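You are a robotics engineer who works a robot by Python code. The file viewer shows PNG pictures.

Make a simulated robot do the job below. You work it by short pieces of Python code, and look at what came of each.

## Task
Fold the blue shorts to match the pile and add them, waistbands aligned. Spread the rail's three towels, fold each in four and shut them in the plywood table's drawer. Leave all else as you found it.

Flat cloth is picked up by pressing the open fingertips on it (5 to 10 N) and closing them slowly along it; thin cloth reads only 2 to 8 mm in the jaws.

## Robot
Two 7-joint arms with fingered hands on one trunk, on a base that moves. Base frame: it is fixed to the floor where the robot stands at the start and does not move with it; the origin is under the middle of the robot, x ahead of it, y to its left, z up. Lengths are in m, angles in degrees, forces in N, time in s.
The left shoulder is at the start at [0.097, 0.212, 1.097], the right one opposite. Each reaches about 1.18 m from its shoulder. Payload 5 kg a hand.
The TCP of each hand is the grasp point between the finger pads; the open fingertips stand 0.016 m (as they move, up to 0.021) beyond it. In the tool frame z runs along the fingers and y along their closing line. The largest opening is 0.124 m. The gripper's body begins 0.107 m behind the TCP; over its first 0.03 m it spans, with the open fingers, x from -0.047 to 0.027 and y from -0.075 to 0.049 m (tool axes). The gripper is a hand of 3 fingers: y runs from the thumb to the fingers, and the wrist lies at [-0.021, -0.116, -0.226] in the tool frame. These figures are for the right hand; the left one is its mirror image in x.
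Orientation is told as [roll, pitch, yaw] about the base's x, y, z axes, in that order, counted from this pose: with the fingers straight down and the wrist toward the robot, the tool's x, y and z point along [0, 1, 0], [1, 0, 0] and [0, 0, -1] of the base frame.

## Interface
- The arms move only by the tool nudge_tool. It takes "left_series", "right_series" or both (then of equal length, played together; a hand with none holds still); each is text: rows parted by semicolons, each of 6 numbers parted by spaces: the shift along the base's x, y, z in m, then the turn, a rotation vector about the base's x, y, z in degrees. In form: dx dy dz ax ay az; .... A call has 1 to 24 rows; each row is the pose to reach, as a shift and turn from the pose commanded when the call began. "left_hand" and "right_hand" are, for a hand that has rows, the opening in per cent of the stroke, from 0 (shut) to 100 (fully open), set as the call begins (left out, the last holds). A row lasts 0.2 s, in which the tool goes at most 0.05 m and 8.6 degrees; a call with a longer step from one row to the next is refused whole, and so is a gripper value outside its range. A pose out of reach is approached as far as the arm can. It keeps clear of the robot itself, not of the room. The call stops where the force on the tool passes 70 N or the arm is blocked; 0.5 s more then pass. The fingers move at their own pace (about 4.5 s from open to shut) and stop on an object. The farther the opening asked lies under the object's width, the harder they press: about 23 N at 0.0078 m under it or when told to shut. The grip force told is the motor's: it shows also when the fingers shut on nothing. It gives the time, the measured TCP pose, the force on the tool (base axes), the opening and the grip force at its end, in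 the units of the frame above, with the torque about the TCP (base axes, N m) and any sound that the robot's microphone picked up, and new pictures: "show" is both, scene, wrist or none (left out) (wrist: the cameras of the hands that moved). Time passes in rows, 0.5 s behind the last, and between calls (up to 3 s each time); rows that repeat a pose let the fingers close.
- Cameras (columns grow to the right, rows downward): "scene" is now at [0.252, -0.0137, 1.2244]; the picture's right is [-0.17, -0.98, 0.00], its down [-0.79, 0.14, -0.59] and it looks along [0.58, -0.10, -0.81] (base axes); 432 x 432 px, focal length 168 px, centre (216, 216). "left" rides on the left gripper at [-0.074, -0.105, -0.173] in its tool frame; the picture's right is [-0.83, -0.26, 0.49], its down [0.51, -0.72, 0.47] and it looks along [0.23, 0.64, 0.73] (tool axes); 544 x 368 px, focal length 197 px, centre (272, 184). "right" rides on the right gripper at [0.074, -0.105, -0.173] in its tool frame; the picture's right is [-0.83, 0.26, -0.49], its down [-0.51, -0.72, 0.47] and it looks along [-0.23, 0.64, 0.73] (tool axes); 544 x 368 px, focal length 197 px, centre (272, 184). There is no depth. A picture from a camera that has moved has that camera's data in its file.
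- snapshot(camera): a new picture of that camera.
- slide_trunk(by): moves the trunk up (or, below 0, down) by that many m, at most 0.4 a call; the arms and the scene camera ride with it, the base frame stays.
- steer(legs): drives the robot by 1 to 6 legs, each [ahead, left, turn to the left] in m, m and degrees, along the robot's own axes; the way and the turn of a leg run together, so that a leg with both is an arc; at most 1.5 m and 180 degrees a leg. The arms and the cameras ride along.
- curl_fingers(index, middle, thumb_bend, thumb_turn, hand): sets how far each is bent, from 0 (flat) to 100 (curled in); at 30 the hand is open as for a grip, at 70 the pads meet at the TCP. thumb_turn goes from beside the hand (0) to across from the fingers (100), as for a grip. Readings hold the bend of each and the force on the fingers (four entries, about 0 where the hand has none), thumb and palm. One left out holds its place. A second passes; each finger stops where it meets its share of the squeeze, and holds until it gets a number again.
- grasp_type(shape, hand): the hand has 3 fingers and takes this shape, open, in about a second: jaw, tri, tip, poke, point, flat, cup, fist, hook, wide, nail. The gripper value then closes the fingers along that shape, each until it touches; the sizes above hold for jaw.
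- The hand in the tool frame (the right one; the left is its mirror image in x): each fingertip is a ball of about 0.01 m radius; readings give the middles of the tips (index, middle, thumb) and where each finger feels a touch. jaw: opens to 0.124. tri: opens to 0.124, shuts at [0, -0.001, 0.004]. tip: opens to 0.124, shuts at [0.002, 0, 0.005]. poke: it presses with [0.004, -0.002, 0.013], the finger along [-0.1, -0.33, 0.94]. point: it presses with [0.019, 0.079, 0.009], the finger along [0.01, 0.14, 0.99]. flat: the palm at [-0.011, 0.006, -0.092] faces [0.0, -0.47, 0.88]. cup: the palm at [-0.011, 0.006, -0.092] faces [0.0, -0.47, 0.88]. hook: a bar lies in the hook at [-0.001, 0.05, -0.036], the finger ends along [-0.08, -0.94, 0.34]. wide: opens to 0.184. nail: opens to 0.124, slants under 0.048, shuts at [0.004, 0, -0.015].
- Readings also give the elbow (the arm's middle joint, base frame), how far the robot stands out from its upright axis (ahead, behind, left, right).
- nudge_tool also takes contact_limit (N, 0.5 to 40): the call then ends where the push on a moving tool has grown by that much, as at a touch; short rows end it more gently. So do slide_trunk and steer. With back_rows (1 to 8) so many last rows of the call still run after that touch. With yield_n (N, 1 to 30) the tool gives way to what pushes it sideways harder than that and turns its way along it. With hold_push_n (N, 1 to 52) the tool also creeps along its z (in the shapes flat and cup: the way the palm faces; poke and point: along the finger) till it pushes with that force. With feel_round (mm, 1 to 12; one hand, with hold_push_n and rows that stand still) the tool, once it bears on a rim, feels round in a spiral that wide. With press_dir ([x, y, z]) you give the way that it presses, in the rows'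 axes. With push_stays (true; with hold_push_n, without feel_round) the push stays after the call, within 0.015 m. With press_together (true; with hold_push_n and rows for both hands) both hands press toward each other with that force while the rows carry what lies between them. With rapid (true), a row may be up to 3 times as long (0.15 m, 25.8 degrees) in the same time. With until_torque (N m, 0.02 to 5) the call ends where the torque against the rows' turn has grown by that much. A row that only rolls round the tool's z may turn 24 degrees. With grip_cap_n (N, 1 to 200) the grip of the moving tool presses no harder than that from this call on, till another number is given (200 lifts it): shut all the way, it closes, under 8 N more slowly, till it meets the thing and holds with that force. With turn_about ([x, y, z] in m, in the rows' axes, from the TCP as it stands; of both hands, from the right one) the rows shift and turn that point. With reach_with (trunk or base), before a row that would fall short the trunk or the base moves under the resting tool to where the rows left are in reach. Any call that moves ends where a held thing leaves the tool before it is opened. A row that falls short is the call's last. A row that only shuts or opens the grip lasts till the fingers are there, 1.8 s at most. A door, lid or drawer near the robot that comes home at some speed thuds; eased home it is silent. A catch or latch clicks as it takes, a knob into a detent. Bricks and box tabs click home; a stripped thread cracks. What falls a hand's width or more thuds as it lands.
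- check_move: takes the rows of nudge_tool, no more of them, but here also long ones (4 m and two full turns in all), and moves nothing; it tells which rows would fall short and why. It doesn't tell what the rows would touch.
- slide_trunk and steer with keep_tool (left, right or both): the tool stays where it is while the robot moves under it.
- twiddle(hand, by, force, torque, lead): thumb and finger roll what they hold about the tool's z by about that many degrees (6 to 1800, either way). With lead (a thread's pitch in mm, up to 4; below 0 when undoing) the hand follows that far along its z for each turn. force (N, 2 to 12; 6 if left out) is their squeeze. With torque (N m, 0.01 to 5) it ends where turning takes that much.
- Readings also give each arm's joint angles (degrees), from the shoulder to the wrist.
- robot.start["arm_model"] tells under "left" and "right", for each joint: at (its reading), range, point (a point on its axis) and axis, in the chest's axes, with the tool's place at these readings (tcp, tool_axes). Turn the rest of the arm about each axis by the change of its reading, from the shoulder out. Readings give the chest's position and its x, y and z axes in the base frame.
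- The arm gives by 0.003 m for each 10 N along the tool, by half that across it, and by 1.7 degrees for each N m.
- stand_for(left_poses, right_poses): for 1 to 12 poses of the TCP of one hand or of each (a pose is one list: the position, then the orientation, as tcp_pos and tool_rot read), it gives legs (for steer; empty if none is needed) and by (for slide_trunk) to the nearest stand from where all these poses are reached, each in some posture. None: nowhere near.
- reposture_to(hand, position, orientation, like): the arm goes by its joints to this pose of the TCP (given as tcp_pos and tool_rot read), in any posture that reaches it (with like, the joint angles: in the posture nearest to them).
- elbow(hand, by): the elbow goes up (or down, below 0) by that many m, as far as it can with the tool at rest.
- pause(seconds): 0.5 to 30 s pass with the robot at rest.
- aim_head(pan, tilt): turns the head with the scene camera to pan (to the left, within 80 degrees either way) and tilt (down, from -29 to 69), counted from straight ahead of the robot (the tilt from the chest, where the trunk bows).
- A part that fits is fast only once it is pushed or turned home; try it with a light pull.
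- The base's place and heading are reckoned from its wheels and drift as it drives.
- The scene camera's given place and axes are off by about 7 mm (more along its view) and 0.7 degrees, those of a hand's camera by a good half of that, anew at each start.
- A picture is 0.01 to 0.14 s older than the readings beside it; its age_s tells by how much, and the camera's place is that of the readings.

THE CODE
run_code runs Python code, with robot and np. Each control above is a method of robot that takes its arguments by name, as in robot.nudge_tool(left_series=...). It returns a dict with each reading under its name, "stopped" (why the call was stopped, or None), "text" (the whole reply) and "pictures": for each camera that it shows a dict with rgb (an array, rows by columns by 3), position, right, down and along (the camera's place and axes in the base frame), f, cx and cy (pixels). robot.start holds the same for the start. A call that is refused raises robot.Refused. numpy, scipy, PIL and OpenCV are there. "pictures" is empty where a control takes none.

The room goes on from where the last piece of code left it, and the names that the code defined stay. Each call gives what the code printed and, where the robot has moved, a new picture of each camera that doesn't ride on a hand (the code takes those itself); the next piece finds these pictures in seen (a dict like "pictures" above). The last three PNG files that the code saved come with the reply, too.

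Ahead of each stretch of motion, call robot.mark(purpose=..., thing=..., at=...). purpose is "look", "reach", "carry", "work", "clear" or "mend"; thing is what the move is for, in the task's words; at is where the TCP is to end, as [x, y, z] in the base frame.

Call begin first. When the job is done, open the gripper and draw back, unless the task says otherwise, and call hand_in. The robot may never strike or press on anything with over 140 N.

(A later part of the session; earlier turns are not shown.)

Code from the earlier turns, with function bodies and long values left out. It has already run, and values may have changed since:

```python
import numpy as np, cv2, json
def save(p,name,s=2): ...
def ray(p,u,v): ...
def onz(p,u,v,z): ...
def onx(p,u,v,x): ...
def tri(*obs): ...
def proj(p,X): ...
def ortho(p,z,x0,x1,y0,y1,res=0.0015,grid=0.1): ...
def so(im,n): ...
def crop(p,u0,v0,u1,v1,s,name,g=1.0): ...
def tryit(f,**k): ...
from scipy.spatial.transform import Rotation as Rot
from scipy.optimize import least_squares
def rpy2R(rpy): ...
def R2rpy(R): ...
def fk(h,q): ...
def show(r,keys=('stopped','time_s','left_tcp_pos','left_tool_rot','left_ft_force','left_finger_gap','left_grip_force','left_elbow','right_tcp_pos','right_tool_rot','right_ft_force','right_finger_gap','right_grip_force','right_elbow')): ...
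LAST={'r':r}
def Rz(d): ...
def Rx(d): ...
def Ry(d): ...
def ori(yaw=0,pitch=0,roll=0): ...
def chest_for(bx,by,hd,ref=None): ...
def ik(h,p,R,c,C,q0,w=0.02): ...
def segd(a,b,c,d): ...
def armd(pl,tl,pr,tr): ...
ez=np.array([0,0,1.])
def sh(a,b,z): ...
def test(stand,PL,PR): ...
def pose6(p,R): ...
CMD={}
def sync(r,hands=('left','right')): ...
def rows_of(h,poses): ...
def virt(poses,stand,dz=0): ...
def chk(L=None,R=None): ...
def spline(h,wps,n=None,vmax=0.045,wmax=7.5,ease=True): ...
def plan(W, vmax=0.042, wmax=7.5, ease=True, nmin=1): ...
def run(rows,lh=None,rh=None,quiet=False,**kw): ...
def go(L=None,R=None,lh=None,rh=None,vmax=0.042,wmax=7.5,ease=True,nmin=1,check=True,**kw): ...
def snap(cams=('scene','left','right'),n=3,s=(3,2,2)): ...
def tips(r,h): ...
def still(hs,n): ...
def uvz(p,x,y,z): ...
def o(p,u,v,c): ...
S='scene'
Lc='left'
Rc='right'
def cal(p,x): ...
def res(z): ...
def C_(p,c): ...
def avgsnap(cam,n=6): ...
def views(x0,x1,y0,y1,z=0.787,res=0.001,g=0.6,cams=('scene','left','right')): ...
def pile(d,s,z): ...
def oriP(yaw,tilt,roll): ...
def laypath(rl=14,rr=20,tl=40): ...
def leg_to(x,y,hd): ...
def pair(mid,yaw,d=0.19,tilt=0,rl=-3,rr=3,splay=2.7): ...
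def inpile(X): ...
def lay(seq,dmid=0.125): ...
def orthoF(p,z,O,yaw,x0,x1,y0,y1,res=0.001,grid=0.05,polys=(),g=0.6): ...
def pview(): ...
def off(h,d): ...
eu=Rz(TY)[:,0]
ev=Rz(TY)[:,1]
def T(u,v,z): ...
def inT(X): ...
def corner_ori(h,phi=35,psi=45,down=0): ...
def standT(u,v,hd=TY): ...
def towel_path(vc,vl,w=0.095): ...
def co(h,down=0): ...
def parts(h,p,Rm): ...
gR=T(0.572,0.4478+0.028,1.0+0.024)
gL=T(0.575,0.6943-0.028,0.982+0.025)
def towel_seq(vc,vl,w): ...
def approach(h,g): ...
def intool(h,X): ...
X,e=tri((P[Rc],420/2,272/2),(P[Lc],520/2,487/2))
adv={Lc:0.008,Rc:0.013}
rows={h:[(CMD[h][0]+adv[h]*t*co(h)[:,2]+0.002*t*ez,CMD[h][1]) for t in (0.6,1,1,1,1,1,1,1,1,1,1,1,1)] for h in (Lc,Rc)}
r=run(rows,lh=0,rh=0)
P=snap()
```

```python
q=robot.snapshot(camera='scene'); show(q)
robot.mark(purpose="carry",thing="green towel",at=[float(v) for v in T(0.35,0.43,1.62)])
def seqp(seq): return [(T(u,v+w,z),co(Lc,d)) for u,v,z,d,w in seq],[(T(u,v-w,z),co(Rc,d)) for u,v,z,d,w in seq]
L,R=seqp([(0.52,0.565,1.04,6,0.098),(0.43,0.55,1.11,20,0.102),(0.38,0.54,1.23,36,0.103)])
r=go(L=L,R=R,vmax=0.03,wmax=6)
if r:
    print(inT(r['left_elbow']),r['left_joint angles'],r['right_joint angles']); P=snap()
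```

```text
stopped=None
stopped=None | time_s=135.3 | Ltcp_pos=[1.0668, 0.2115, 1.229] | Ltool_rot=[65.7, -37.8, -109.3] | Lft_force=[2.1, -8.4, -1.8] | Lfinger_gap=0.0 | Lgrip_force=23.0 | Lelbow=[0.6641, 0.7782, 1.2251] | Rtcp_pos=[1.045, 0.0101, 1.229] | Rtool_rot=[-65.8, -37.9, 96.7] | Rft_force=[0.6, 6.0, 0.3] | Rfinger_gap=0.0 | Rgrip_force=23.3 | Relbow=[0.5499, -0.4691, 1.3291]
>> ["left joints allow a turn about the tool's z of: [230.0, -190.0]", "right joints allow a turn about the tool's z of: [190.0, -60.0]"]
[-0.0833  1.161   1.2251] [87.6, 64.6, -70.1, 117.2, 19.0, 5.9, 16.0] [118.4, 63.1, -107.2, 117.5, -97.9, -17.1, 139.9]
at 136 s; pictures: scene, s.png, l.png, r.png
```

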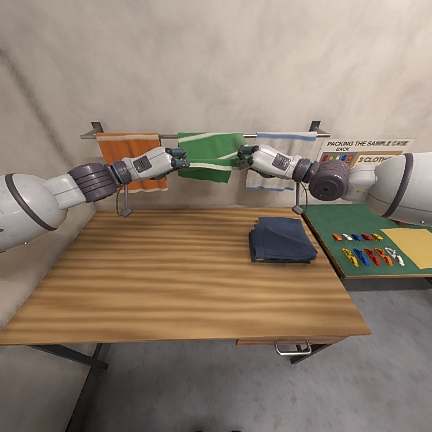

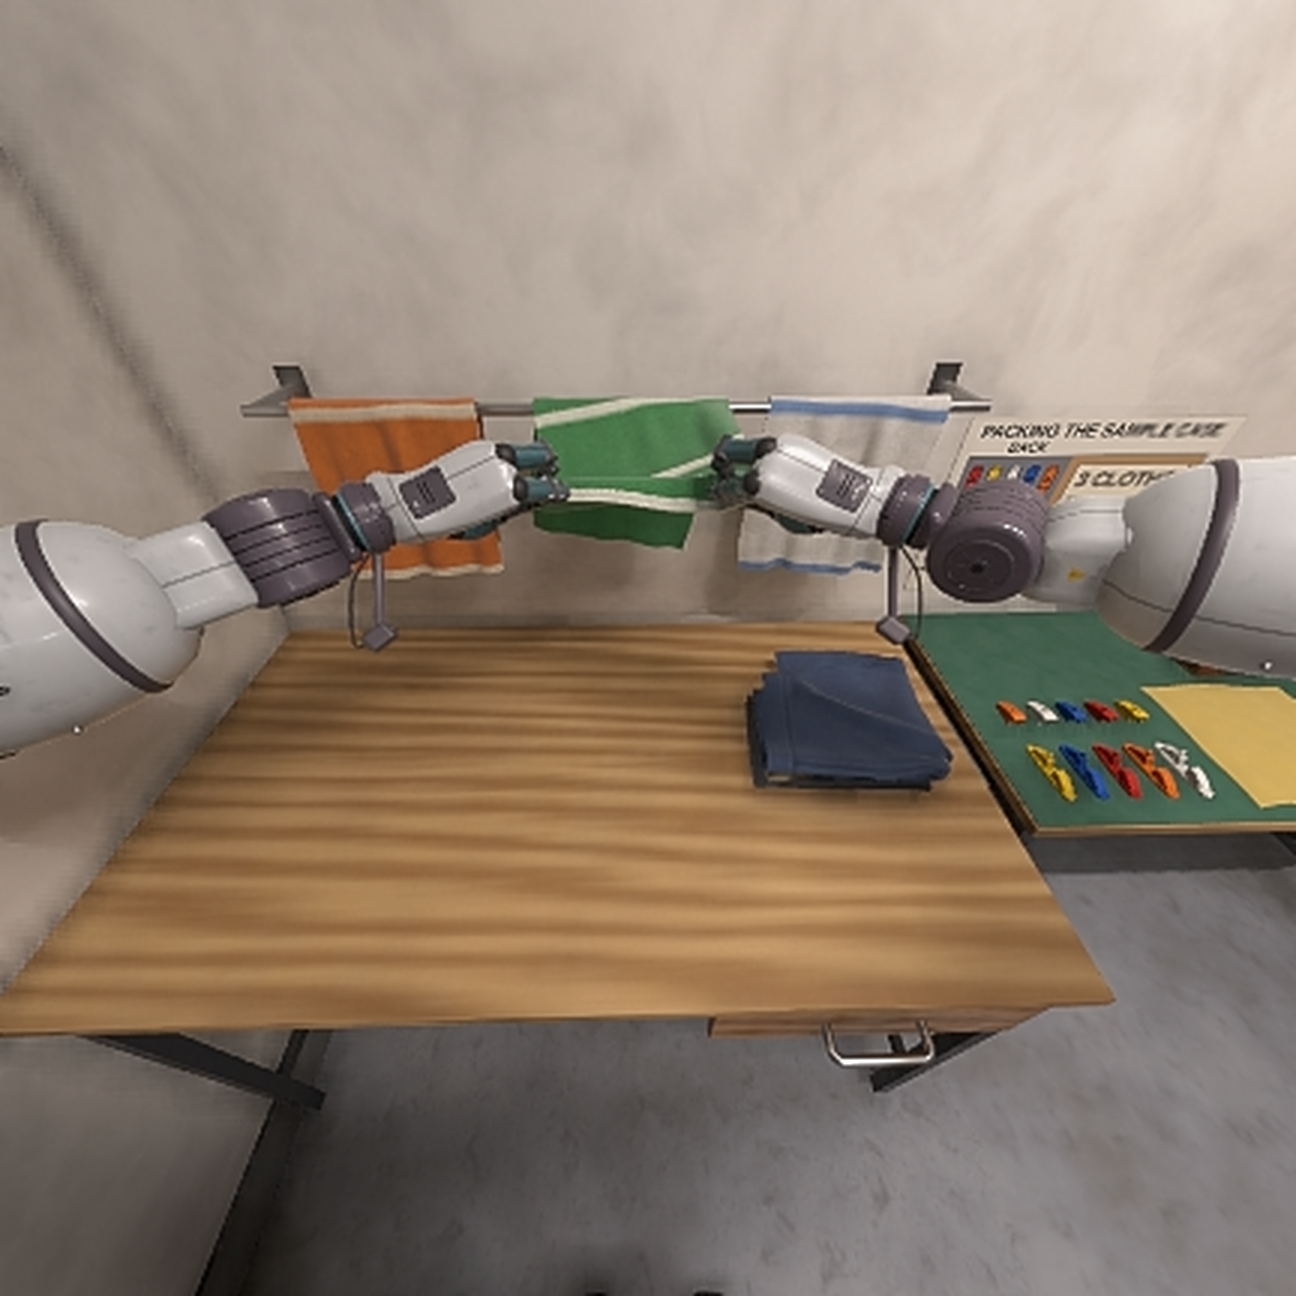

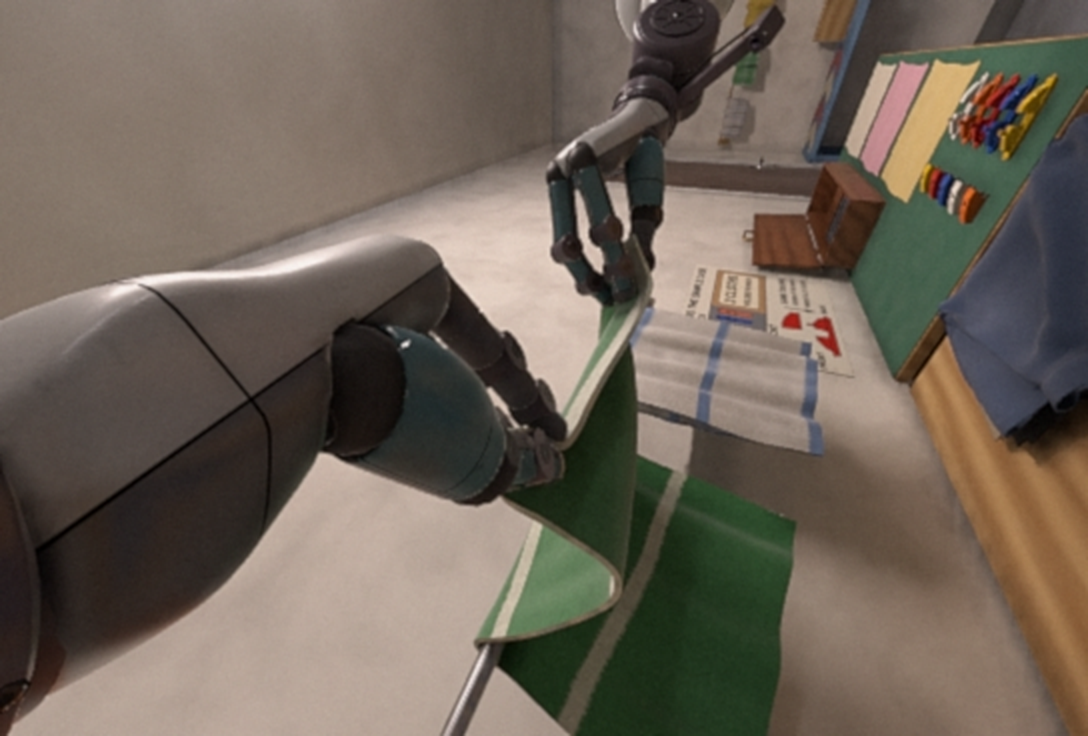

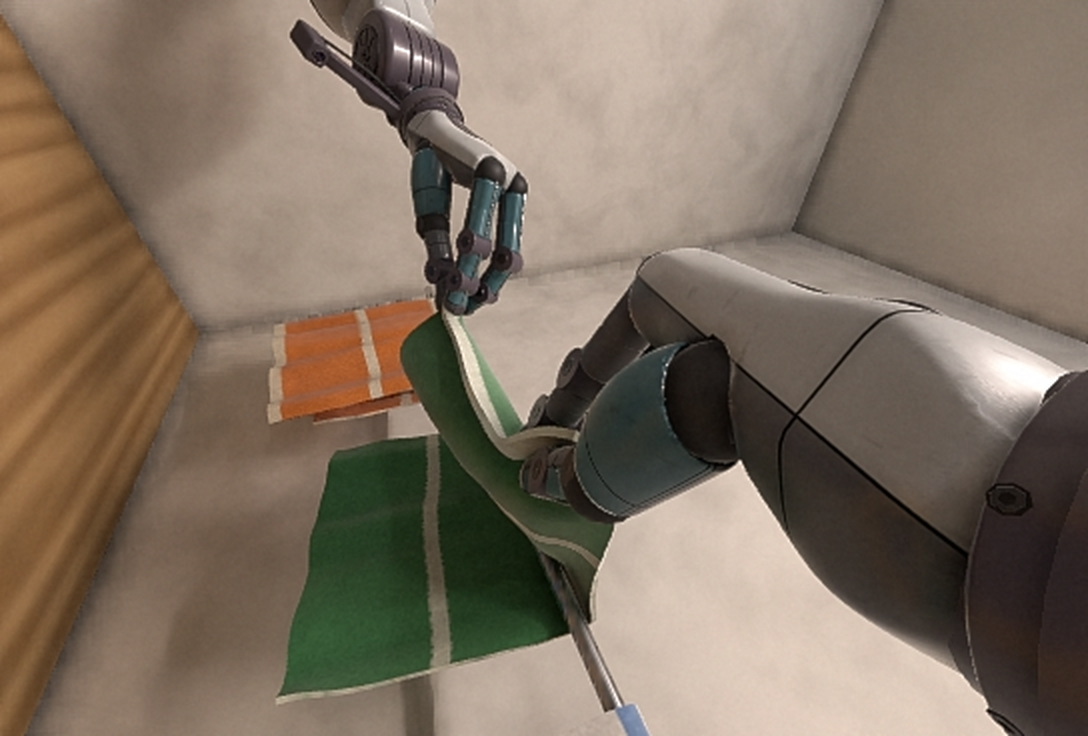

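```python
L,R=seqp([(0.365,0.538,1.32,45,0.098),(0.36,0.535,1.48,56,0.098),(0.36,0.535,1.68,62,0.098)])
r=go(L=L,R=R,vmax=0.03,wmax=6)
if r:
    print(inT(r['left_elbow']),r['left_joint angles'],r['right_joint angles']); P=snap()
```

```text
NOT MOVED: right hand would fall short: row 6, 7, 8, 9, 10 (row 6: joint 1, 3, 7 at its end (1 is at the shoulder); short by 0.011 m and 1.0 degrees; another posture of the arm reaches the last pose; with reach_with the robot looks for a place from which the rows are in reach)
left fingertips at the last pose, as now bent (base frame): [[1.043, 0.192, 1.677], [1.064, 0.209, 1.685], [1.05, 0.209, 1.673]]
right fingertips at the last pose, as now bent (base frame): [[1.023, 0.019, 1.675], [1.041, 0.006, 1.685], [1.026, 0.002, 1.669]]
at 136 s; pictures: scene
```

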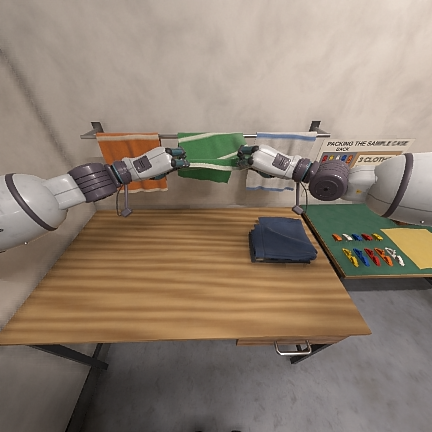

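```python
def chkpath(L,R,vmax=0.03,wmax=6):
    rows=plan({Lc:L,Rc:R},vmax,wmax); n=len(rows[Lc]); idx=np.unique(np.linspace(0,n-1,min(n,24)).round().astype(int))
    q=robot.check_move(**{h+'_series':rows_of(h,[rows[h][i] for i in idx]) for h in rows})
    return ' / '.join(l[:170] for l in q['text'].split('\n') if 'fingertips' not in l)
for ds in [(36,36,36),(30,25,20),(40,40,45),(50,70,80),(60,80,90),(36,30,45)]:
    L,R=seqp([(0.365,0.538,1.32,ds[0],0.098),(0.36,0.535,1.48,ds[1],0.098),(0.36,0.535,1.68,ds[2],0.098)])
    print(ds,chkpath(L,R))
```

```text
(36, 36, 36) right hand would fall short: row 11, 12, 13, 14, 15, 16 (row 11: joint 1, 7 at its end (1 is at the shoulder); short by 0.032 m and 1.0 degrees; another posture of the ar
(30, 25, 20) right hand would fall short: row 15, 16 (row 15: joint 1, 7 at its end (1 is at the shoulder); short by 0.013 m and 1.0 degrees; another posture of the arm reaches the la
(40, 40, 45) right hand would fall short: row 9, 10, 11, 12, 13, 14, 15, 16 (row 9: joint 1, 7 at its end (1 is at the shoulder); short by 0.011 m and 1.0 degrees; another posture of 
(50, 70, 80) right hand would fall short: row 5, 6, 7, 8, 9, 10 (row 5: joint 3, 7 at its end (1 is at the shoulder); short by 0.021 m and 3.0 degrees; another posture of the arm reac
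(60, 80, 90) right hand would fall short: row 4, 5, 6, 7, 8, 9, 10, 11 (row 4: joint 3, 7 at its end (1 is at the shoulder); short by 0.007 m and 2.0 degrees; another posture of the a
(36, 30, 45) right hand would fall short: row 11, 12, 13, 14, 15, 16 (row 11: joint 1, 7 at its end (1 is at the shoulder); short by 0.021 m and 2.0 degrees; another posture of the ar
at 136 s; pictures: scene
```

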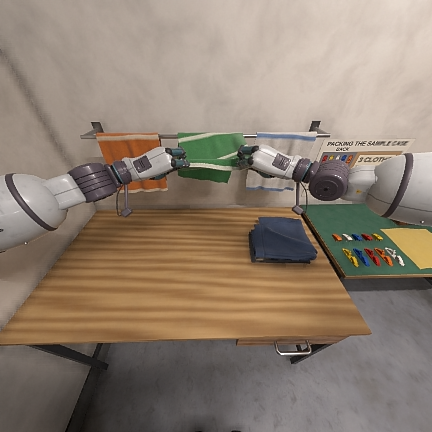

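```python
L,R=seqp([(0.375,0.538,1.25,58,0.098)])
r=go(L=L,R=R,vmax=0.03,wmax=6); print(r['left_joint angles'],r['right_joint angles'])
r=robot.elbow(hand='right',by=-0.22); sync(r); show(r); print(r['left_joint angles'],r['right_joint angles'],inT(r['left_elbow']))
for ds in [(58,58,58),(55,45,40),(50,35,25)]:
    L,R=seqp([(0.365,0.538,1.34,ds[0],0.098),(0.36,0.535,1.48,ds[1],0.098),(0.36,0.535,1.68,ds[2],0.098)])
    print(ds,chkpath(L,R))
```

```text
stopped=None | time_s=137.3 | Ltcp_pos=[1.0633, 0.2073, 1.2491] | Ltool_rot=[37.6, -39.3, -91.5] | Lft_force=[2.1, -2.7, -1.0] | Lfinger_gap=0.0 | Lgrip_force=23.1 | Lelbow=[0.679, 0.7691, 1.3779] | Rtcp_pos=[1.0416, 0.0129, 1.2495] | Rtool_rot=[-37.6, -39.6, 78.8] | Rft_force=[-0.2, 1.1, 0.0] | Rfinger_gap=0.0 | Rgrip_force=22.6 | Relbow=[0.5561, -0.435, 1.4661]
>> ["left joints allow a turn about the tool's z of: [260.0, -170.0]", "right joints allow a turn about the tool's z of: [0.0, 0.0]"]
[130.0, 62.7, -111.8, 115.4, 20.1, 5.3, 47.2] [147.8, 55.0, -135.2, 115.8, -98.5, -15.1, 172.7]
stopped=None | time_s=138.2 | Ltcp_pos=[1.0634, 0.2062, 1.2497] | Ltool_rot=[37.7, -39.2, -91.6] | Lft_force=[2.6, -3.6, -1.1] | Lfinger_gap=0.0 | Lgrip_force=23.6 | Lelbow=[0.679, 0.769, 1.379] | Rtcp_pos=[1.0417, 0.0113, 1.2501] | Rtool_rot=[-37.6, -39.6, 78.8] | Rft_force=[0.1, 1.2, -0.3] | Rfinger_gap=0.0 | Rgrip_force=23.1 | Relbow=[0.5559, -0.4361, 1.467]
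[130.1, 62.7, -111.9, 115.5, 20.1, 5.3, 47.2] [147.9, 55.1, -135.1, 115.9, -98.7, -15.0, 172.8] [-0.0675  1.1535  1.379 ]
(58, 58, 58) right hand would fall short: row 3, 4, 5, 6, 7 (row 3: joint 3, 7 at its end (1 is at the shoulder); short by 0.032 m and 1.0 degrees; another posture of the arm reaches 
(55, 45, 40) right hand would fall short: row 4, 5, 6, 7, 8, 9, 10, 11, 12, 13, 14, 15 (row 4: joint 3, 7 at its end (1 is at the shoulder); short by 0.012 m and 1.0 degrees; another 
(50, 35, 25) right hand would fall short: row 11, 12, 13, 14, 15 (row 11: joint 1, 7 at its end (1 is at the shoulder); short by 0.012 m and 1.0 degrees; another posture of the arm re
at 138 s; pictures: scene
```

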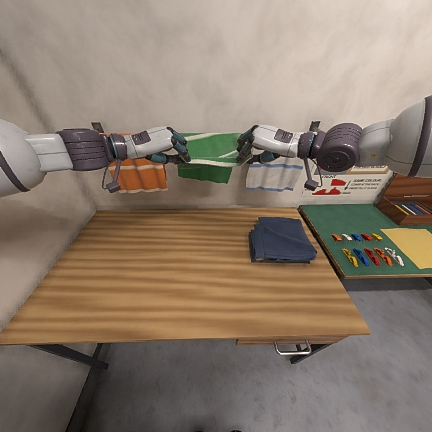

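```python
def swivel(h,p,Rm,q0,zs):
    c,C=np.array(LAST['r']['chest position']),np.array(LAST['r']['chest axes']).T; pc=C.T@(p-c); Rc_=C.T@Rm; q=np.array(q0,float); out=[]
    for z in zs:
        def f(x):
            a,B,pts=fk(h,x); return np.r_[(a-pc)*1000,Rot.from_matrix(B@Rc_.T).as_rotvec()*200,((C@pts[3]+c)[2]-z)*300,(x-q)*0.002]
        q=least_squares(f,q).x; out.append((z,q.copy(),C@fk(h,q)[2][3]+c))
    return out
for z,q,e in swivel(Rc,*CMD[Rc],LAST['r']['right_joint angles'],np.arange(1.46,0.95,-0.04)): print('R %.2f'%z,q.round(0),inT(e).round(2))
for z,q,e in swivel(Lc,*CMD[Lc],LAST['r']['left_joint angles'],np.arange(1.38,0.95,-0.04)): print('L %.2f'%z,q.round(0),inT(e).round(2))
```

```text
R 1.46 [ 147.   56. -134.  116. -100.  -14.  174.] [-0.06 -0.06  1.46]
R 1.42 [ 139.   59. -123.  116. -111.   -9.  182.] [-0.06 -0.08  1.42]
R 1.38 [ 130.   61. -111.  116. -146.   -4.  214.] [-0.06 -0.08  1.38]
R 1.34 [ 119.   63.  -99.  116. -226.   -5.  291.] [-0.06 -0.09  1.34]
R 1.30 [ 108.   63.  -85.  116. -252.  -10.  314.] [-0.06 -0.09  1.3 ]
R 1.26 [  97.   62.  -72.  116. -261.  -15.  320.] [-0.06 -0.09  1.26]
R 1.22 [  88.   60.  -60.  116. -266.  -20.  322.] [-0.05 -0.08  1.22]
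R 1.18 [  79.   57.  -49.  116. -270.  -26.  323.] [-0.05 -0.07  1.18]
R 1.14 [  73.   53.  -39.  116. -273.  -32.  322.] [-0.05 -0.05  1.14]
R 1.10 [  67.   48.  -31.  116. -276.  -38.  322.] [-0.04 -0.02  1.1 ]
R 1.06 [  63.   42.  -23.  116. -279.  -46.  320.] [-0.04  0.01  1.06]
R 1.02 [  60.   35.  -16.  116. -282.  -54.  318.] [-0.03  0.06  1.02]
R 0.98 [  57.   25.   -8.  116. -286.  -64.  315.] [-0.02  0.12  0.98]
L 1.38 [ 130.   63. -112.  115.   21.    5.   46.] [-0.07  1.15  1.38]
L 1.34 [119.  64. -99. 115. -37.   6. 102.] [-0.07  1.16  1.34]
L 1.30 [108.  64. -85. 115. -64.  11. 126.] [-0.07  1.16  1.3 ]
L 1.26 [ 97.  63. -71. 115. -75.  16. 134.] [-0.06  1.15  1.26]
L 1.22 [ 87.  61. -59. 115. -82.  21. 138.] [-0.06  1.15  1.22]
L 1.18 [ 78.  58. -48. 115. -86.  27. 139.] [-0.06  1.13  1.18]
L 1.14 [ 72.  54. -38. 115. -90.  33. 140.] [-0.05  1.11  1.14]
L 1.10 [ 66.  49. -30. 115. -93.  39. 139.] [-0.05  1.09  1.1 ]
L 1.06 [ 62.  43. -22. 115. -97.  46. 138.] [-0.04  1.06  1.06]
L 1.02 [  59.   35.  -14.  115. -100.   55.  137.] [-0.03  1.01  1.02]
L 0.98 [  57.   25.   -6.  115. -105.   65.  134.] [-0.02  0.94  0.98]
at 138 s; pictures: none, as the robot has not moved
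```

```python
for dy,dd in [(-12,0),(12,0),(-12,10),(12,10),(0,12),(0,20)]:
    Rm=Rz(dy)@co(Rc,58+dd)
    o_=swivel(Rc,CMD[Rc][0],Rm,LAST['r']['right_joint angles'],np.arange(1.46,1.10,-0.02))
    print(dy,dd,[tuple(int(x) for x in q[4:].round(0)) for z,q,e in o_[::3]])
    print('   ',chkpath([CMD[Lc]],[(CMD[Rc][0],Rm)]))
```

```text
-12 0 [(-30, -18, 106), (-7, -15, 78), (19, -16, 47), (37, -20, 24), (47, -26, 9), (53, -32, -3)]
    every row is in reach
12 0 [(-139, -26, 211), (-162, -22, 229), (-188, -21, 252), (-212, -24, 272), (-230, -30, 286), (-243, -37, 295)]
    right hand would fall short: row 1, 2 (row 1: joint 3, 7 at its end (1 is at the shoulder); short by 0.001 m and 5.0 degrees; another posture of the arm reaches the last 
-12 10 [(-6, -11, 92), (30, -13, 50), (49, -18, 27), (58, -25, 13), (62, -32, 4), (63, -40, -3)]
    every row is in reach
12 10 [(-158, -25, 238), (-182, -24, 258), (-206, -26, 278), (-224, -31, 292), (-238, -37, 302), (-249, -45, 308)]
    right hand would fall short: row 1, 2, 3 (row 1: joint 3, 7 at its end (1 is at the shoulder); short by 0.001 m and 5.0 degrees; another posture of the arm reaches the la
0 12 [(-151, -9, 236), (-212, -9, 293), (-243, -15, 319), (-256, -23, 328), (-264, -31, 331), (-270, -40, 332)]
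    right hand would fall short: row 2, 3 (row 2: joint 3, 7 at its end (1 is at the shoulder); short by 0.002 m and 5.0 degrees; another posture of the arm reaches the last 
0 20 [(-184, -12, 276), (-222, -16, 309), (-242, -22, 325), (-254, -30, 332), (-262, -38, 335), (-268, -47, 336)]
    right hand would fall short: row 2, 3, 4, 5 (row 2: joint 3, 7 at its end (1 is at the shoulder); short by 0.002 m and 6.0 degrees; another posture of the arm reaches the
at 138 s; pictures: scene
```

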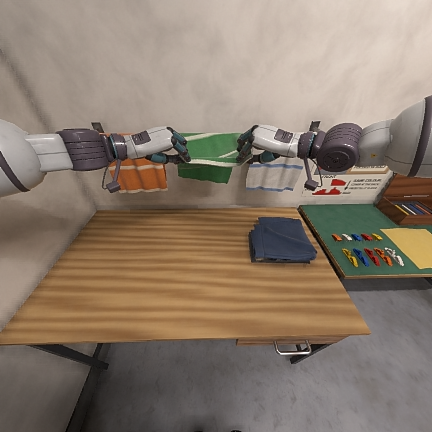

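```python
c,C=np.array(LAST['r']['chest position']),np.array(LAST['r']['chest axes']).T
ql=np.array(LAST['r']['left_joint angles']); ql2=ql.copy(); ql2[5]=-10
Rl=C@fk(Lc,ql2)[1]; print(np.round(Rot.from_matrix(Rl@CMD[Lc][1].T).as_rotvec(degrees=True),1))
def co2(h,down,out=14): return Rz(out*(1 if h==Lc else -1))@co(h,down)
r=go(L=[(CMD[Lc][0]-0.002*ev,co2(Lc,66))],R=[(CMD[Rc][0]+0.002*ev,co2(Rc,66))],wmax=4); print(r['left_joint angles'],r['right_joint angles'])
for h in (Rc,Lc):
    for z,q,e in swivel(h,*CMD[h],LAST['r'][h+'_joint angles'],np.arange(LAST['r'][h+'_elbow'][2],1.05,-0.03))[::2]: print(h,'%.2f'%z,q.round(0),inT(e).round(2))
```

```text
[ 4.1  0.4 14.8]
stopped=None | time_s=139.8 | Ltcp_pos=[1.0628, 0.2044, 1.2497] | Ltool_rot=[27.2, -38.1, -70.4] | Lft_force=[1.9, -4.1, -1.2] | Lfinger_gap=0.0 | Lgrip_force=23.1 | Lelbow=[0.6839, 0.7628, 1.3869] | Rtcp_pos=[1.0418, 0.014, 1.2506] | Rtool_rot=[-27.6, -38.0, 58.4] | Rft_force=[0.4, 1.8, 0.0] | Rfinger_gap=0.0 | Rgrip_force=22.6 | Relbow=[0.5591, -0.395, 1.542]
>> ["left joints allow a turn about the tool's z of: [290.0, -140.0]", "right joints allow a turn about the tool's z of: [140.0, -290.0]"]
[131.3, 61.6, -110.0, 121.3, 25.5, -15.8, 53.0] [158.9, 47.1, -145.9, 121.4, -37.2, -20.0, 129.5]
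right 1.54 [ 159.   47. -146.  121.  -38.  -20.  130.] [-0.06 -0.02  1.54]
right 1.48 [ 150.   54. -134.  121.  -17.  -16.  103.] [-0.06 -0.05  1.48]
right 1.42 [ 139.   58. -119.  121.   11.  -15.   71.] [-0.06 -0.07  1.42]
right 1.36 [ 124.   61. -101.  121.   33.  -18.   44.] [-0.05 -0.08  1.36]
right 1.30 [108.  61. -83. 121.  45. -24.  26.] [-0.05 -0.08  1.3 ]
right 1.24 [ 93.  59. -65. 121.  52. -30.  14.] [-0.04 -0.07  1.24]
right 1.18 [ 81.  55. -49. 121.  56. -37.   5.] [-0.04 -0.06  1.18]
right 1.12 [ 72.  49. -36. 121.  57. -44.  -3.] [-0.03 -0.02  1.12]
right 1.06 [ 65.  40. -25. 121.  57. -53. -11.] [-0.02  0.02  1.06]
left 1.39 [ 131.   62. -110.  121.   26.  -15.   52.] [-0.06  1.15  1.39]
left 1.33 [115.  63. -91. 121.  43. -20.  30.] [-0.06  1.15  1.33]
left 1.27 [ 99.  62. -71. 121.  52. -26.  16.] [-0.05  1.15  1.27]
left 1.21 [ 85.  58. -54. 121.  57. -33.   6.] [-0.05  1.13  1.21]
left 1.15 [ 74.  53. -40. 121.  59. -40.  -2.] [-0.04  1.11  1.15]
left 1.09 [ 67.  45. -28. 121.  59. -49.  -9.] [-0.03  1.07  1.09]
at 140 s; pictures: scene
```

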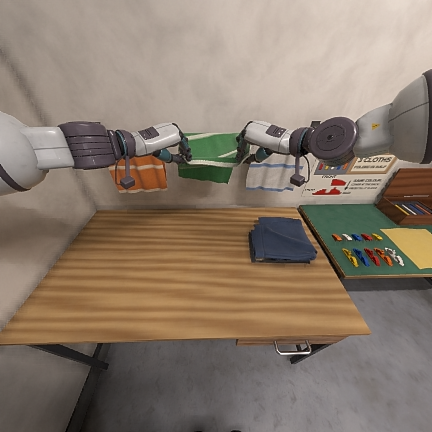

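```python
r=robot.elbow(hand='right',by=-0.36); r=robot.elbow(hand='left',by=-0.2); sync(r); show(r); print(r['left_joint angles'],r['right_joint angles'],inT(r['left_elbow']))
def seq2(seq): return [(T(u,v+w,z),co2(Lc,d)) for u,v,z,d,w in seq],[(T(u,v-w,z),co2(Rc,d)) for u,v,z,d,w in seq]
L,R=seq2([(0.37,0.536,1.36,66,0.094),(0.37,0.535,1.52,62,0.094),(0.38,0.535,1.70,56,0.094)])
r=go(L=L,R=R,vmax=0.03,wmax=6)
if r:
    print(inT(r['left_elbow']),r['left_joint angles'],r['right_joint angles']); P=snap()
```

```text
stopped=None | time_s=146.4 | Ltcp_pos=[1.0634, 0.2045, 1.2499] | Ltool_rot=[27.2, -37.9, -70.5] | Lft_force=[1.7, -3.9, -1.0] | Lfinger_gap=0.0 | Lgrip_force=23.0 | Lelbow=[0.6989, 0.739, 1.1839] | Rtcp_pos=[1.0417, 0.0142, 1.25] | Rtool_rot=[-27.7, -37.9, 58.4] | Rft_force=[0.3, 2.0, -0.1] | Rfinger_gap=0.0 | Rgrip_force=22.7 | Relbow=[0.5678, -0.459, 1.2679]
[80.7, 56.2, -48.5, 121.2, 57.6, -36.2, 3.3] [99.6, 60.4, -72.1, 121.4, 49.3, -27.3, 18.8] [-0.0444  1.1259  1.1839]
stopped=None | time_s=150.5 | Ltcp_pos=[1.0661, 0.1987, 1.699] | Ltool_rot=[39.8, -39.3, -78.6] | Lft_force=[2.1, -3.2, -1.8] | Lfinger_gap=0.0 | Lgrip_force=22.7 | Lelbow=[0.7998, 0.623, 1.415] | Rtcp_pos=[1.0466, 0.0118, 1.6999] | Rtool_rot=[-39.7, -39.2, 66.0] | Rft_force=[-0.3, 0.6, -0.5] | Rfinger_gap=0.0 | Rgrip_force=23.0 | Relbow=[0.6389, -0.3791, 1.472]
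>> ["left joints allow a turn about the tool's z of: [160.0, -170.0]", "right joints allow a turn about the tool's z of: [170.0, -160.0]"]
[0.0685 1.0215 1.415 ] [122.4, 38.5, -43.6, 93.5, 78.5, -61.9, -10.8] [134.5, 44.4, -63.1, 93.1, 87.6, -50.1, -8.8]
at 154 s; pictures: scene, s.png, l.png, r.png
```

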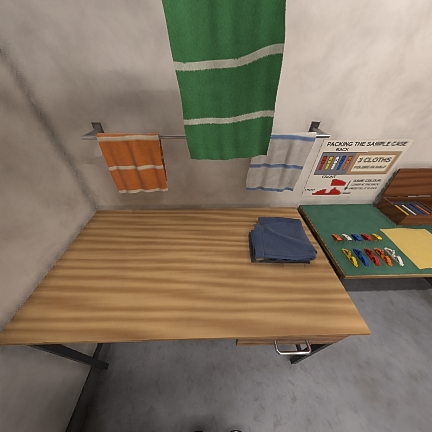

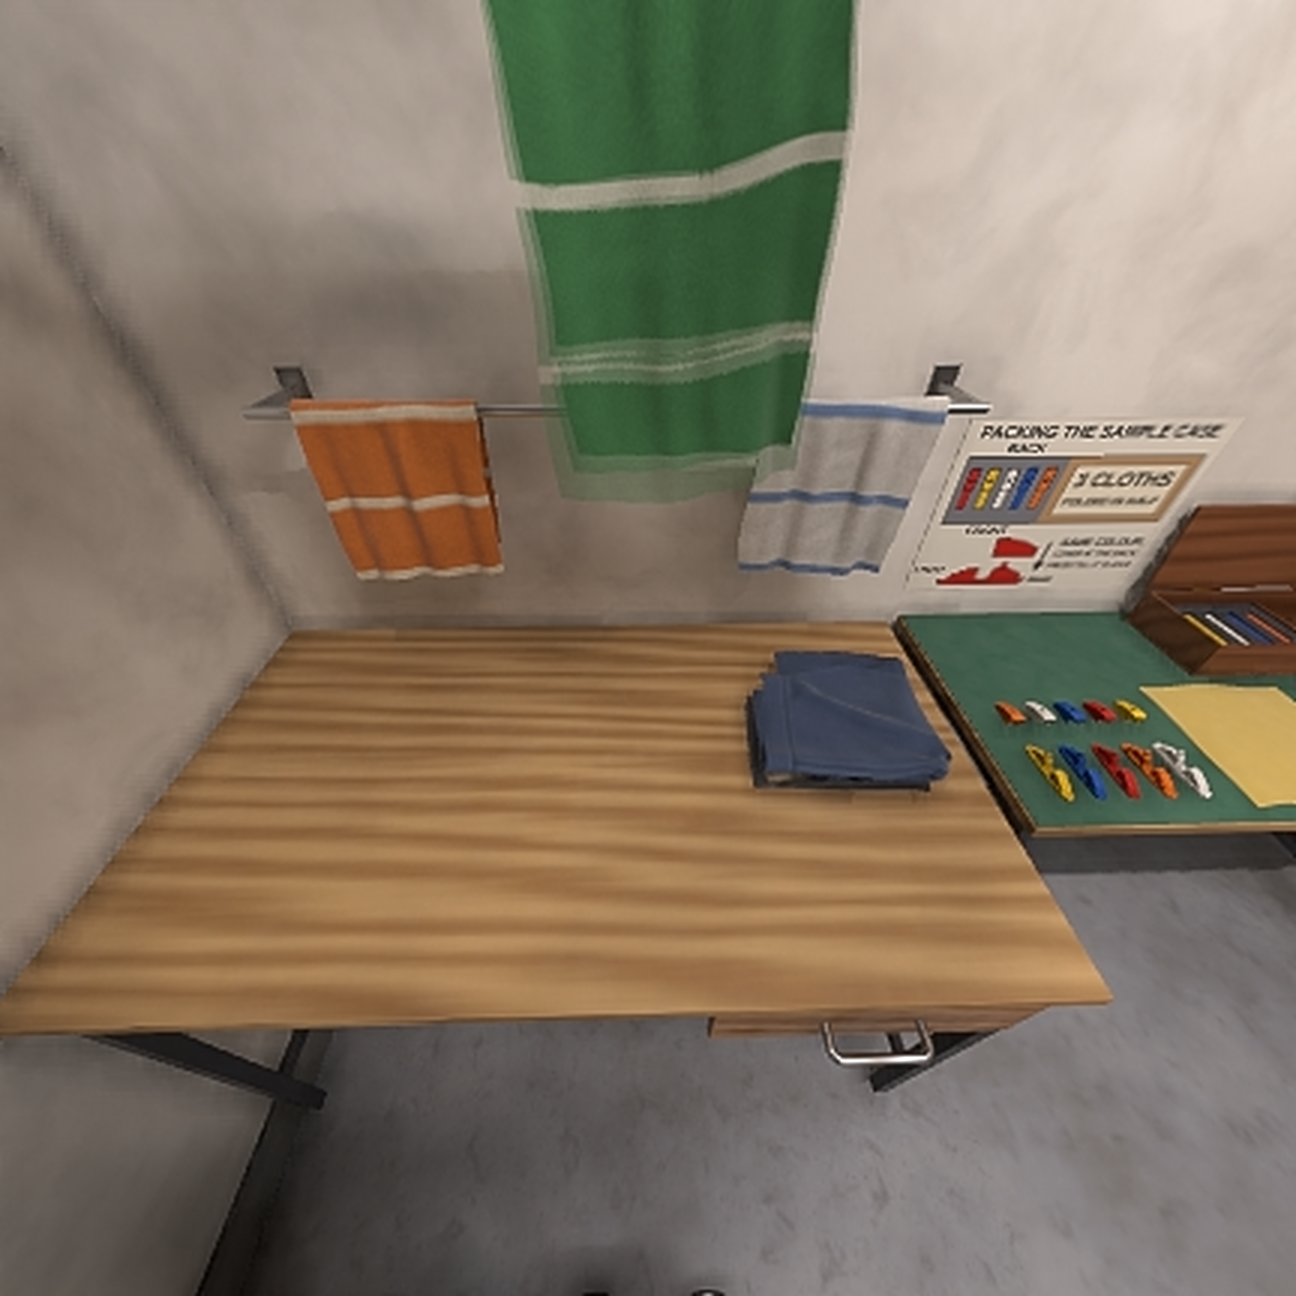

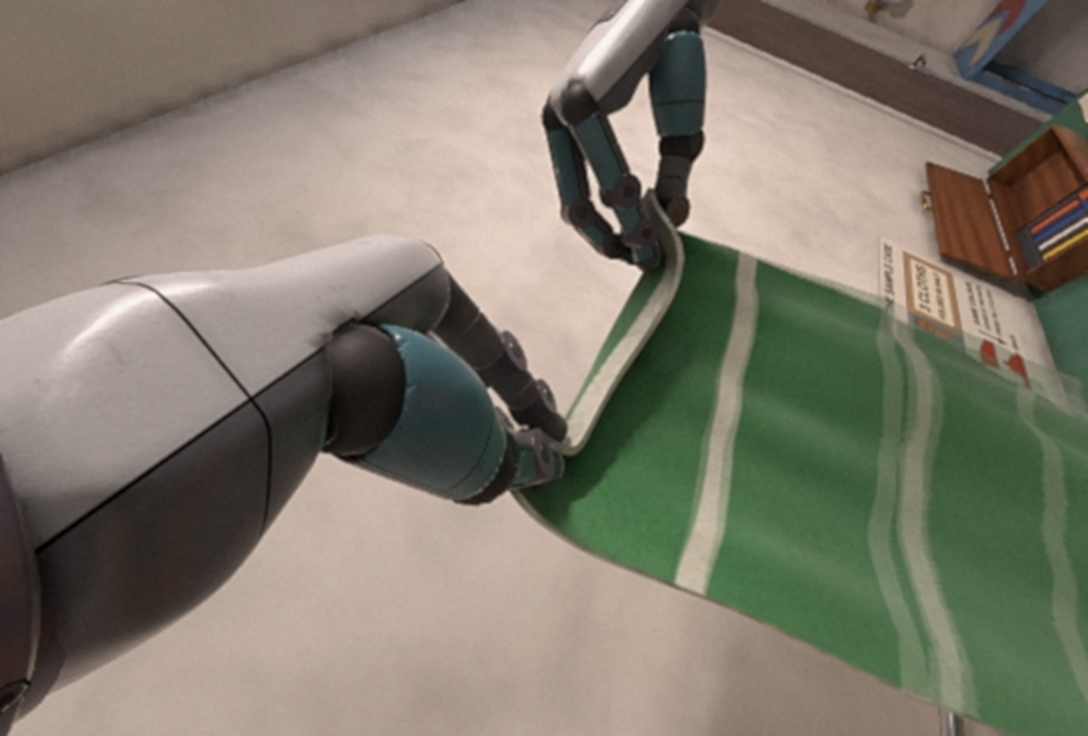

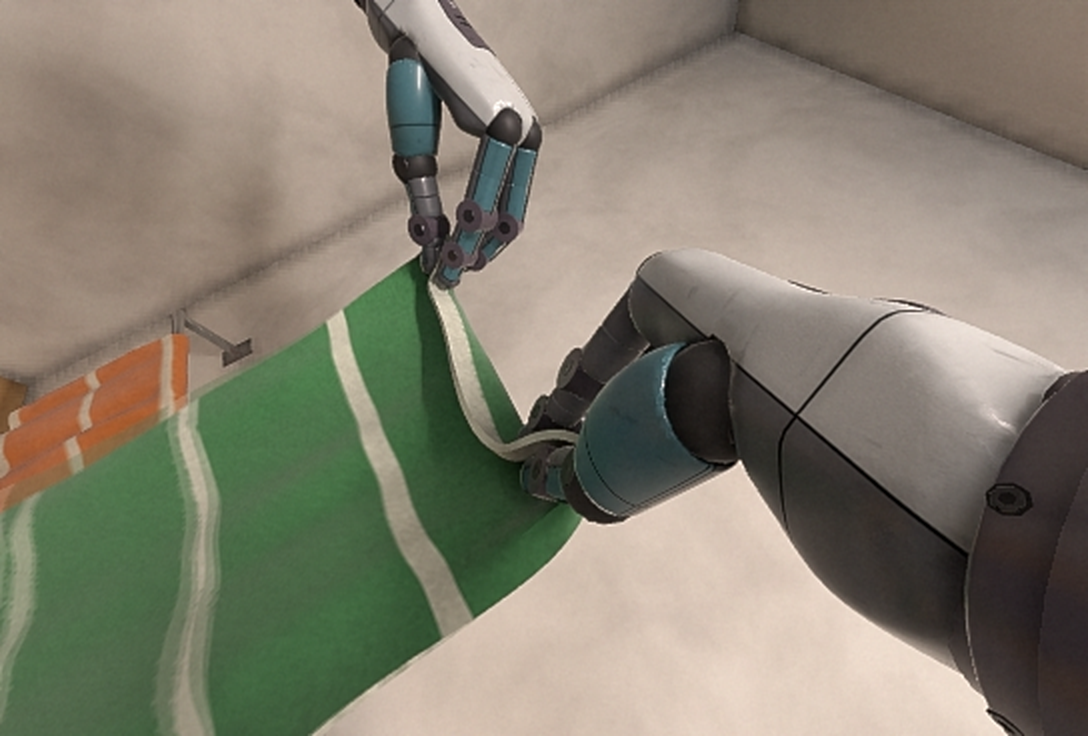

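```python
def onu(p,u,v,U):
    o_,d=ray(p,u,v); return inT(o_+d*(U-inT(o_)[0])/(d@eu))
p=avgsnap(S,1); save(p,'s.png',3)
m=(p['rgb'][...,1].astype(int)-p['rgb'][...,0]>25); m[190:]=0; m[:,300:]=0
for col in (195,220,250):
    v=np.nonzero(m[:,col])[0].max()+1; print(col,v,onu(p,col,v,0.39))
for row in (20,90,130):
    c_=np.nonzero(m[row])[0]; print(row,onu(p,c_.min(),row,0.39),onu(p,c_.max()+1,row,0.39))
```

```text
195 162 [0.39   0.5976 1.2279]
220 162 [0.39   0.5132 1.2273]
250 159 [0.39   0.4129 1.2371]
20 [0.39   0.6331 1.543 ] [0.39   0.3806 1.5433]
90 [0.39   0.623  1.4231] [0.39   0.3693 1.4226]
130 [0.39   0.6221 1.3273] [0.39   0.3616 1.3262]
at 155 s; pictures: s.png
```

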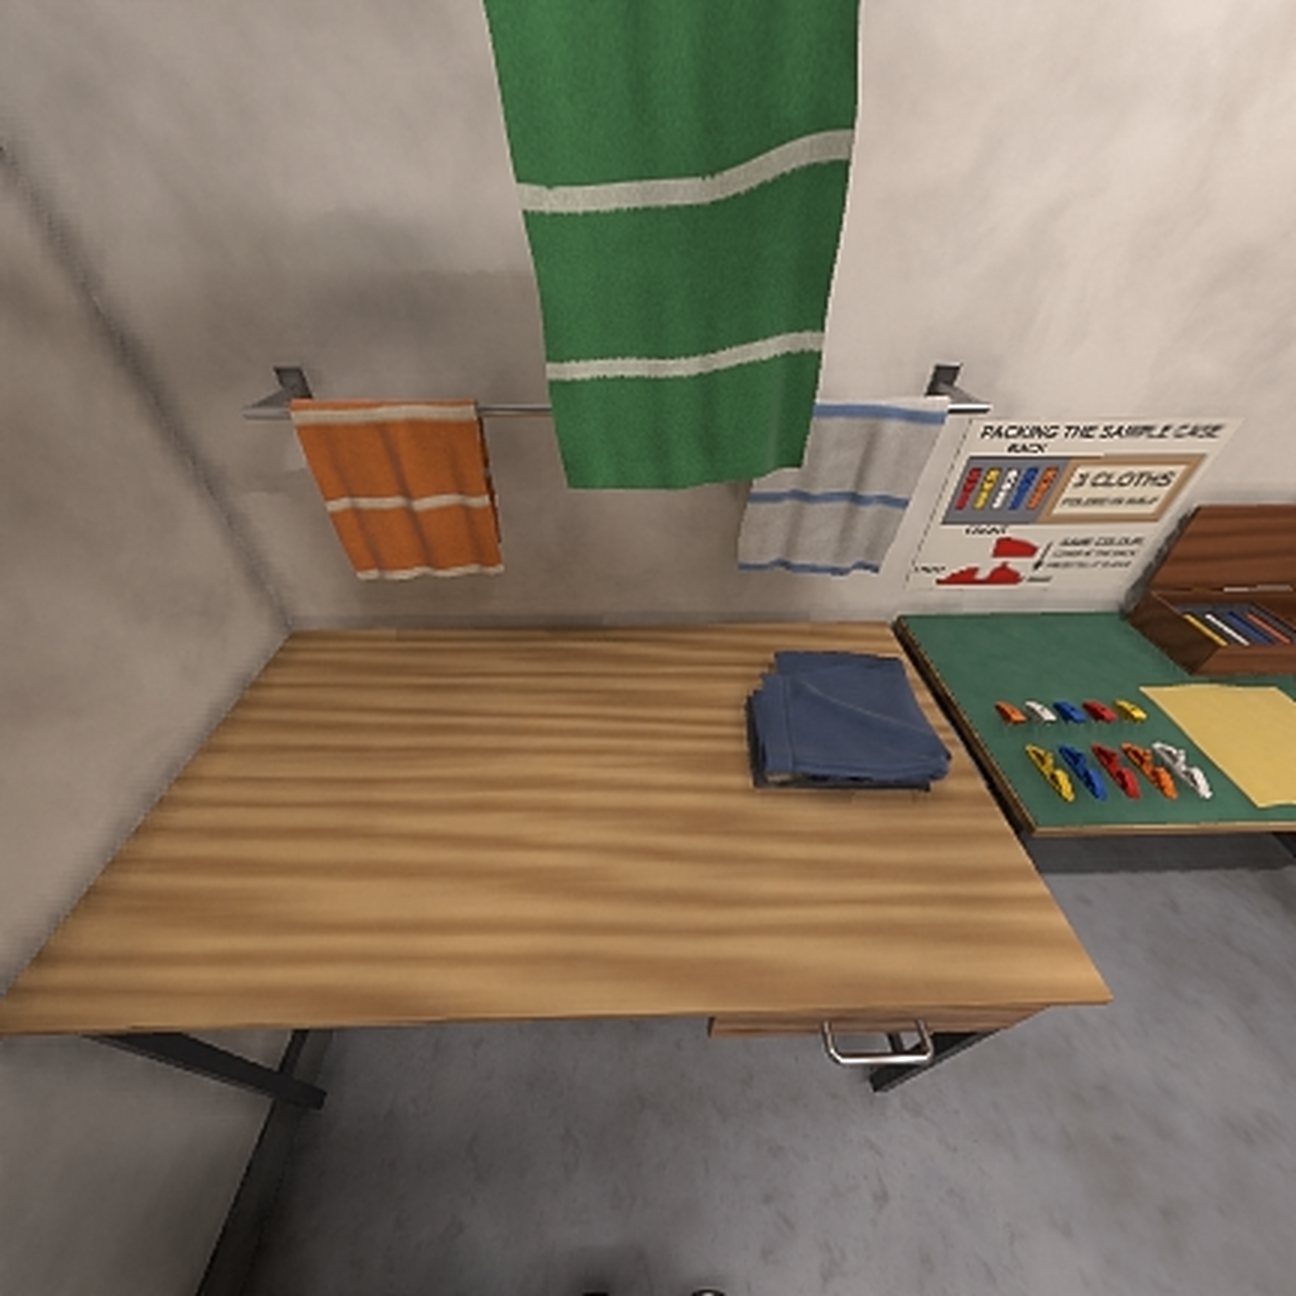

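```python
robot.mark(purpose="work",thing="green towel",at=[float(v) for v in T(0.06,0.47,0.825)])
def seq3(seq,sk=0.0):
    return [(T(u,v+w,z),co2(Lc,d)) for u,v,z,d,w,a in seq],[(T(u+sk*np.sin(np.radians(a)),v-w,z-sk*np.cos(np.radians(a))),co2(Rc,d)) for u,v,z,d,w,a in seq]
L,R=seq3([(0.44,0.55,1.50,60,0.094,0),(0.51,0.565,1.31,64,0.094,0),(0.512,0.565,1.262,64,0.094,0),(0.46,0.565,1.228,66,0.094,5),(0.38,0.565,1.162,68,0.094,10),(0.26,0.56,1.04,70,0.094,20)],sk=0.014)
r=go(L=L,R=R,vmax=0.03,wmax=6)
if r:
    print(inT(r['left_elbow']),r['left_joint angles'],r['right_joint angles']); P=snap(n=1)
```

```text
stopped=None | time_s=161.8 | Ltcp_pos=[0.9491, 0.2369, 1.0395] | Ltool_rot=[22.7, -37.3, -67.7] | Lft_force=[2.1, -2.7, -1.3] | Lfinger_gap=0.0 | Lgrip_force=23.3 | Lelbow=[0.56, 0.785, 1.093] | Rtcp_pos=[0.9344, 0.0491, 1.0267] | Rtool_rot=[-22.5, -37.1, 55.5] | Rft_force=[0.1, 1.1, -0.5] | Rfinger_gap=0.0 | Rgrip_force=23.1 | Relbow=[0.4851, -0.449, 1.1101]
>> ["left joints allow a turn about the tool's z of: [20.0, -150.0]", "right joints allow a turn about the tool's z of: [150.0, -30.0]"]
[-0.1875  1.1565  1.093 ] [42.6, 62.2, -37.3, 132.3, 34.6, -24.1, 10.4] [58.8, 59.9, -57.6, 131.4, 15.3, -26.3, 30.9]
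at 163 s; pictures: scene, s.png, l.png, r.png
```

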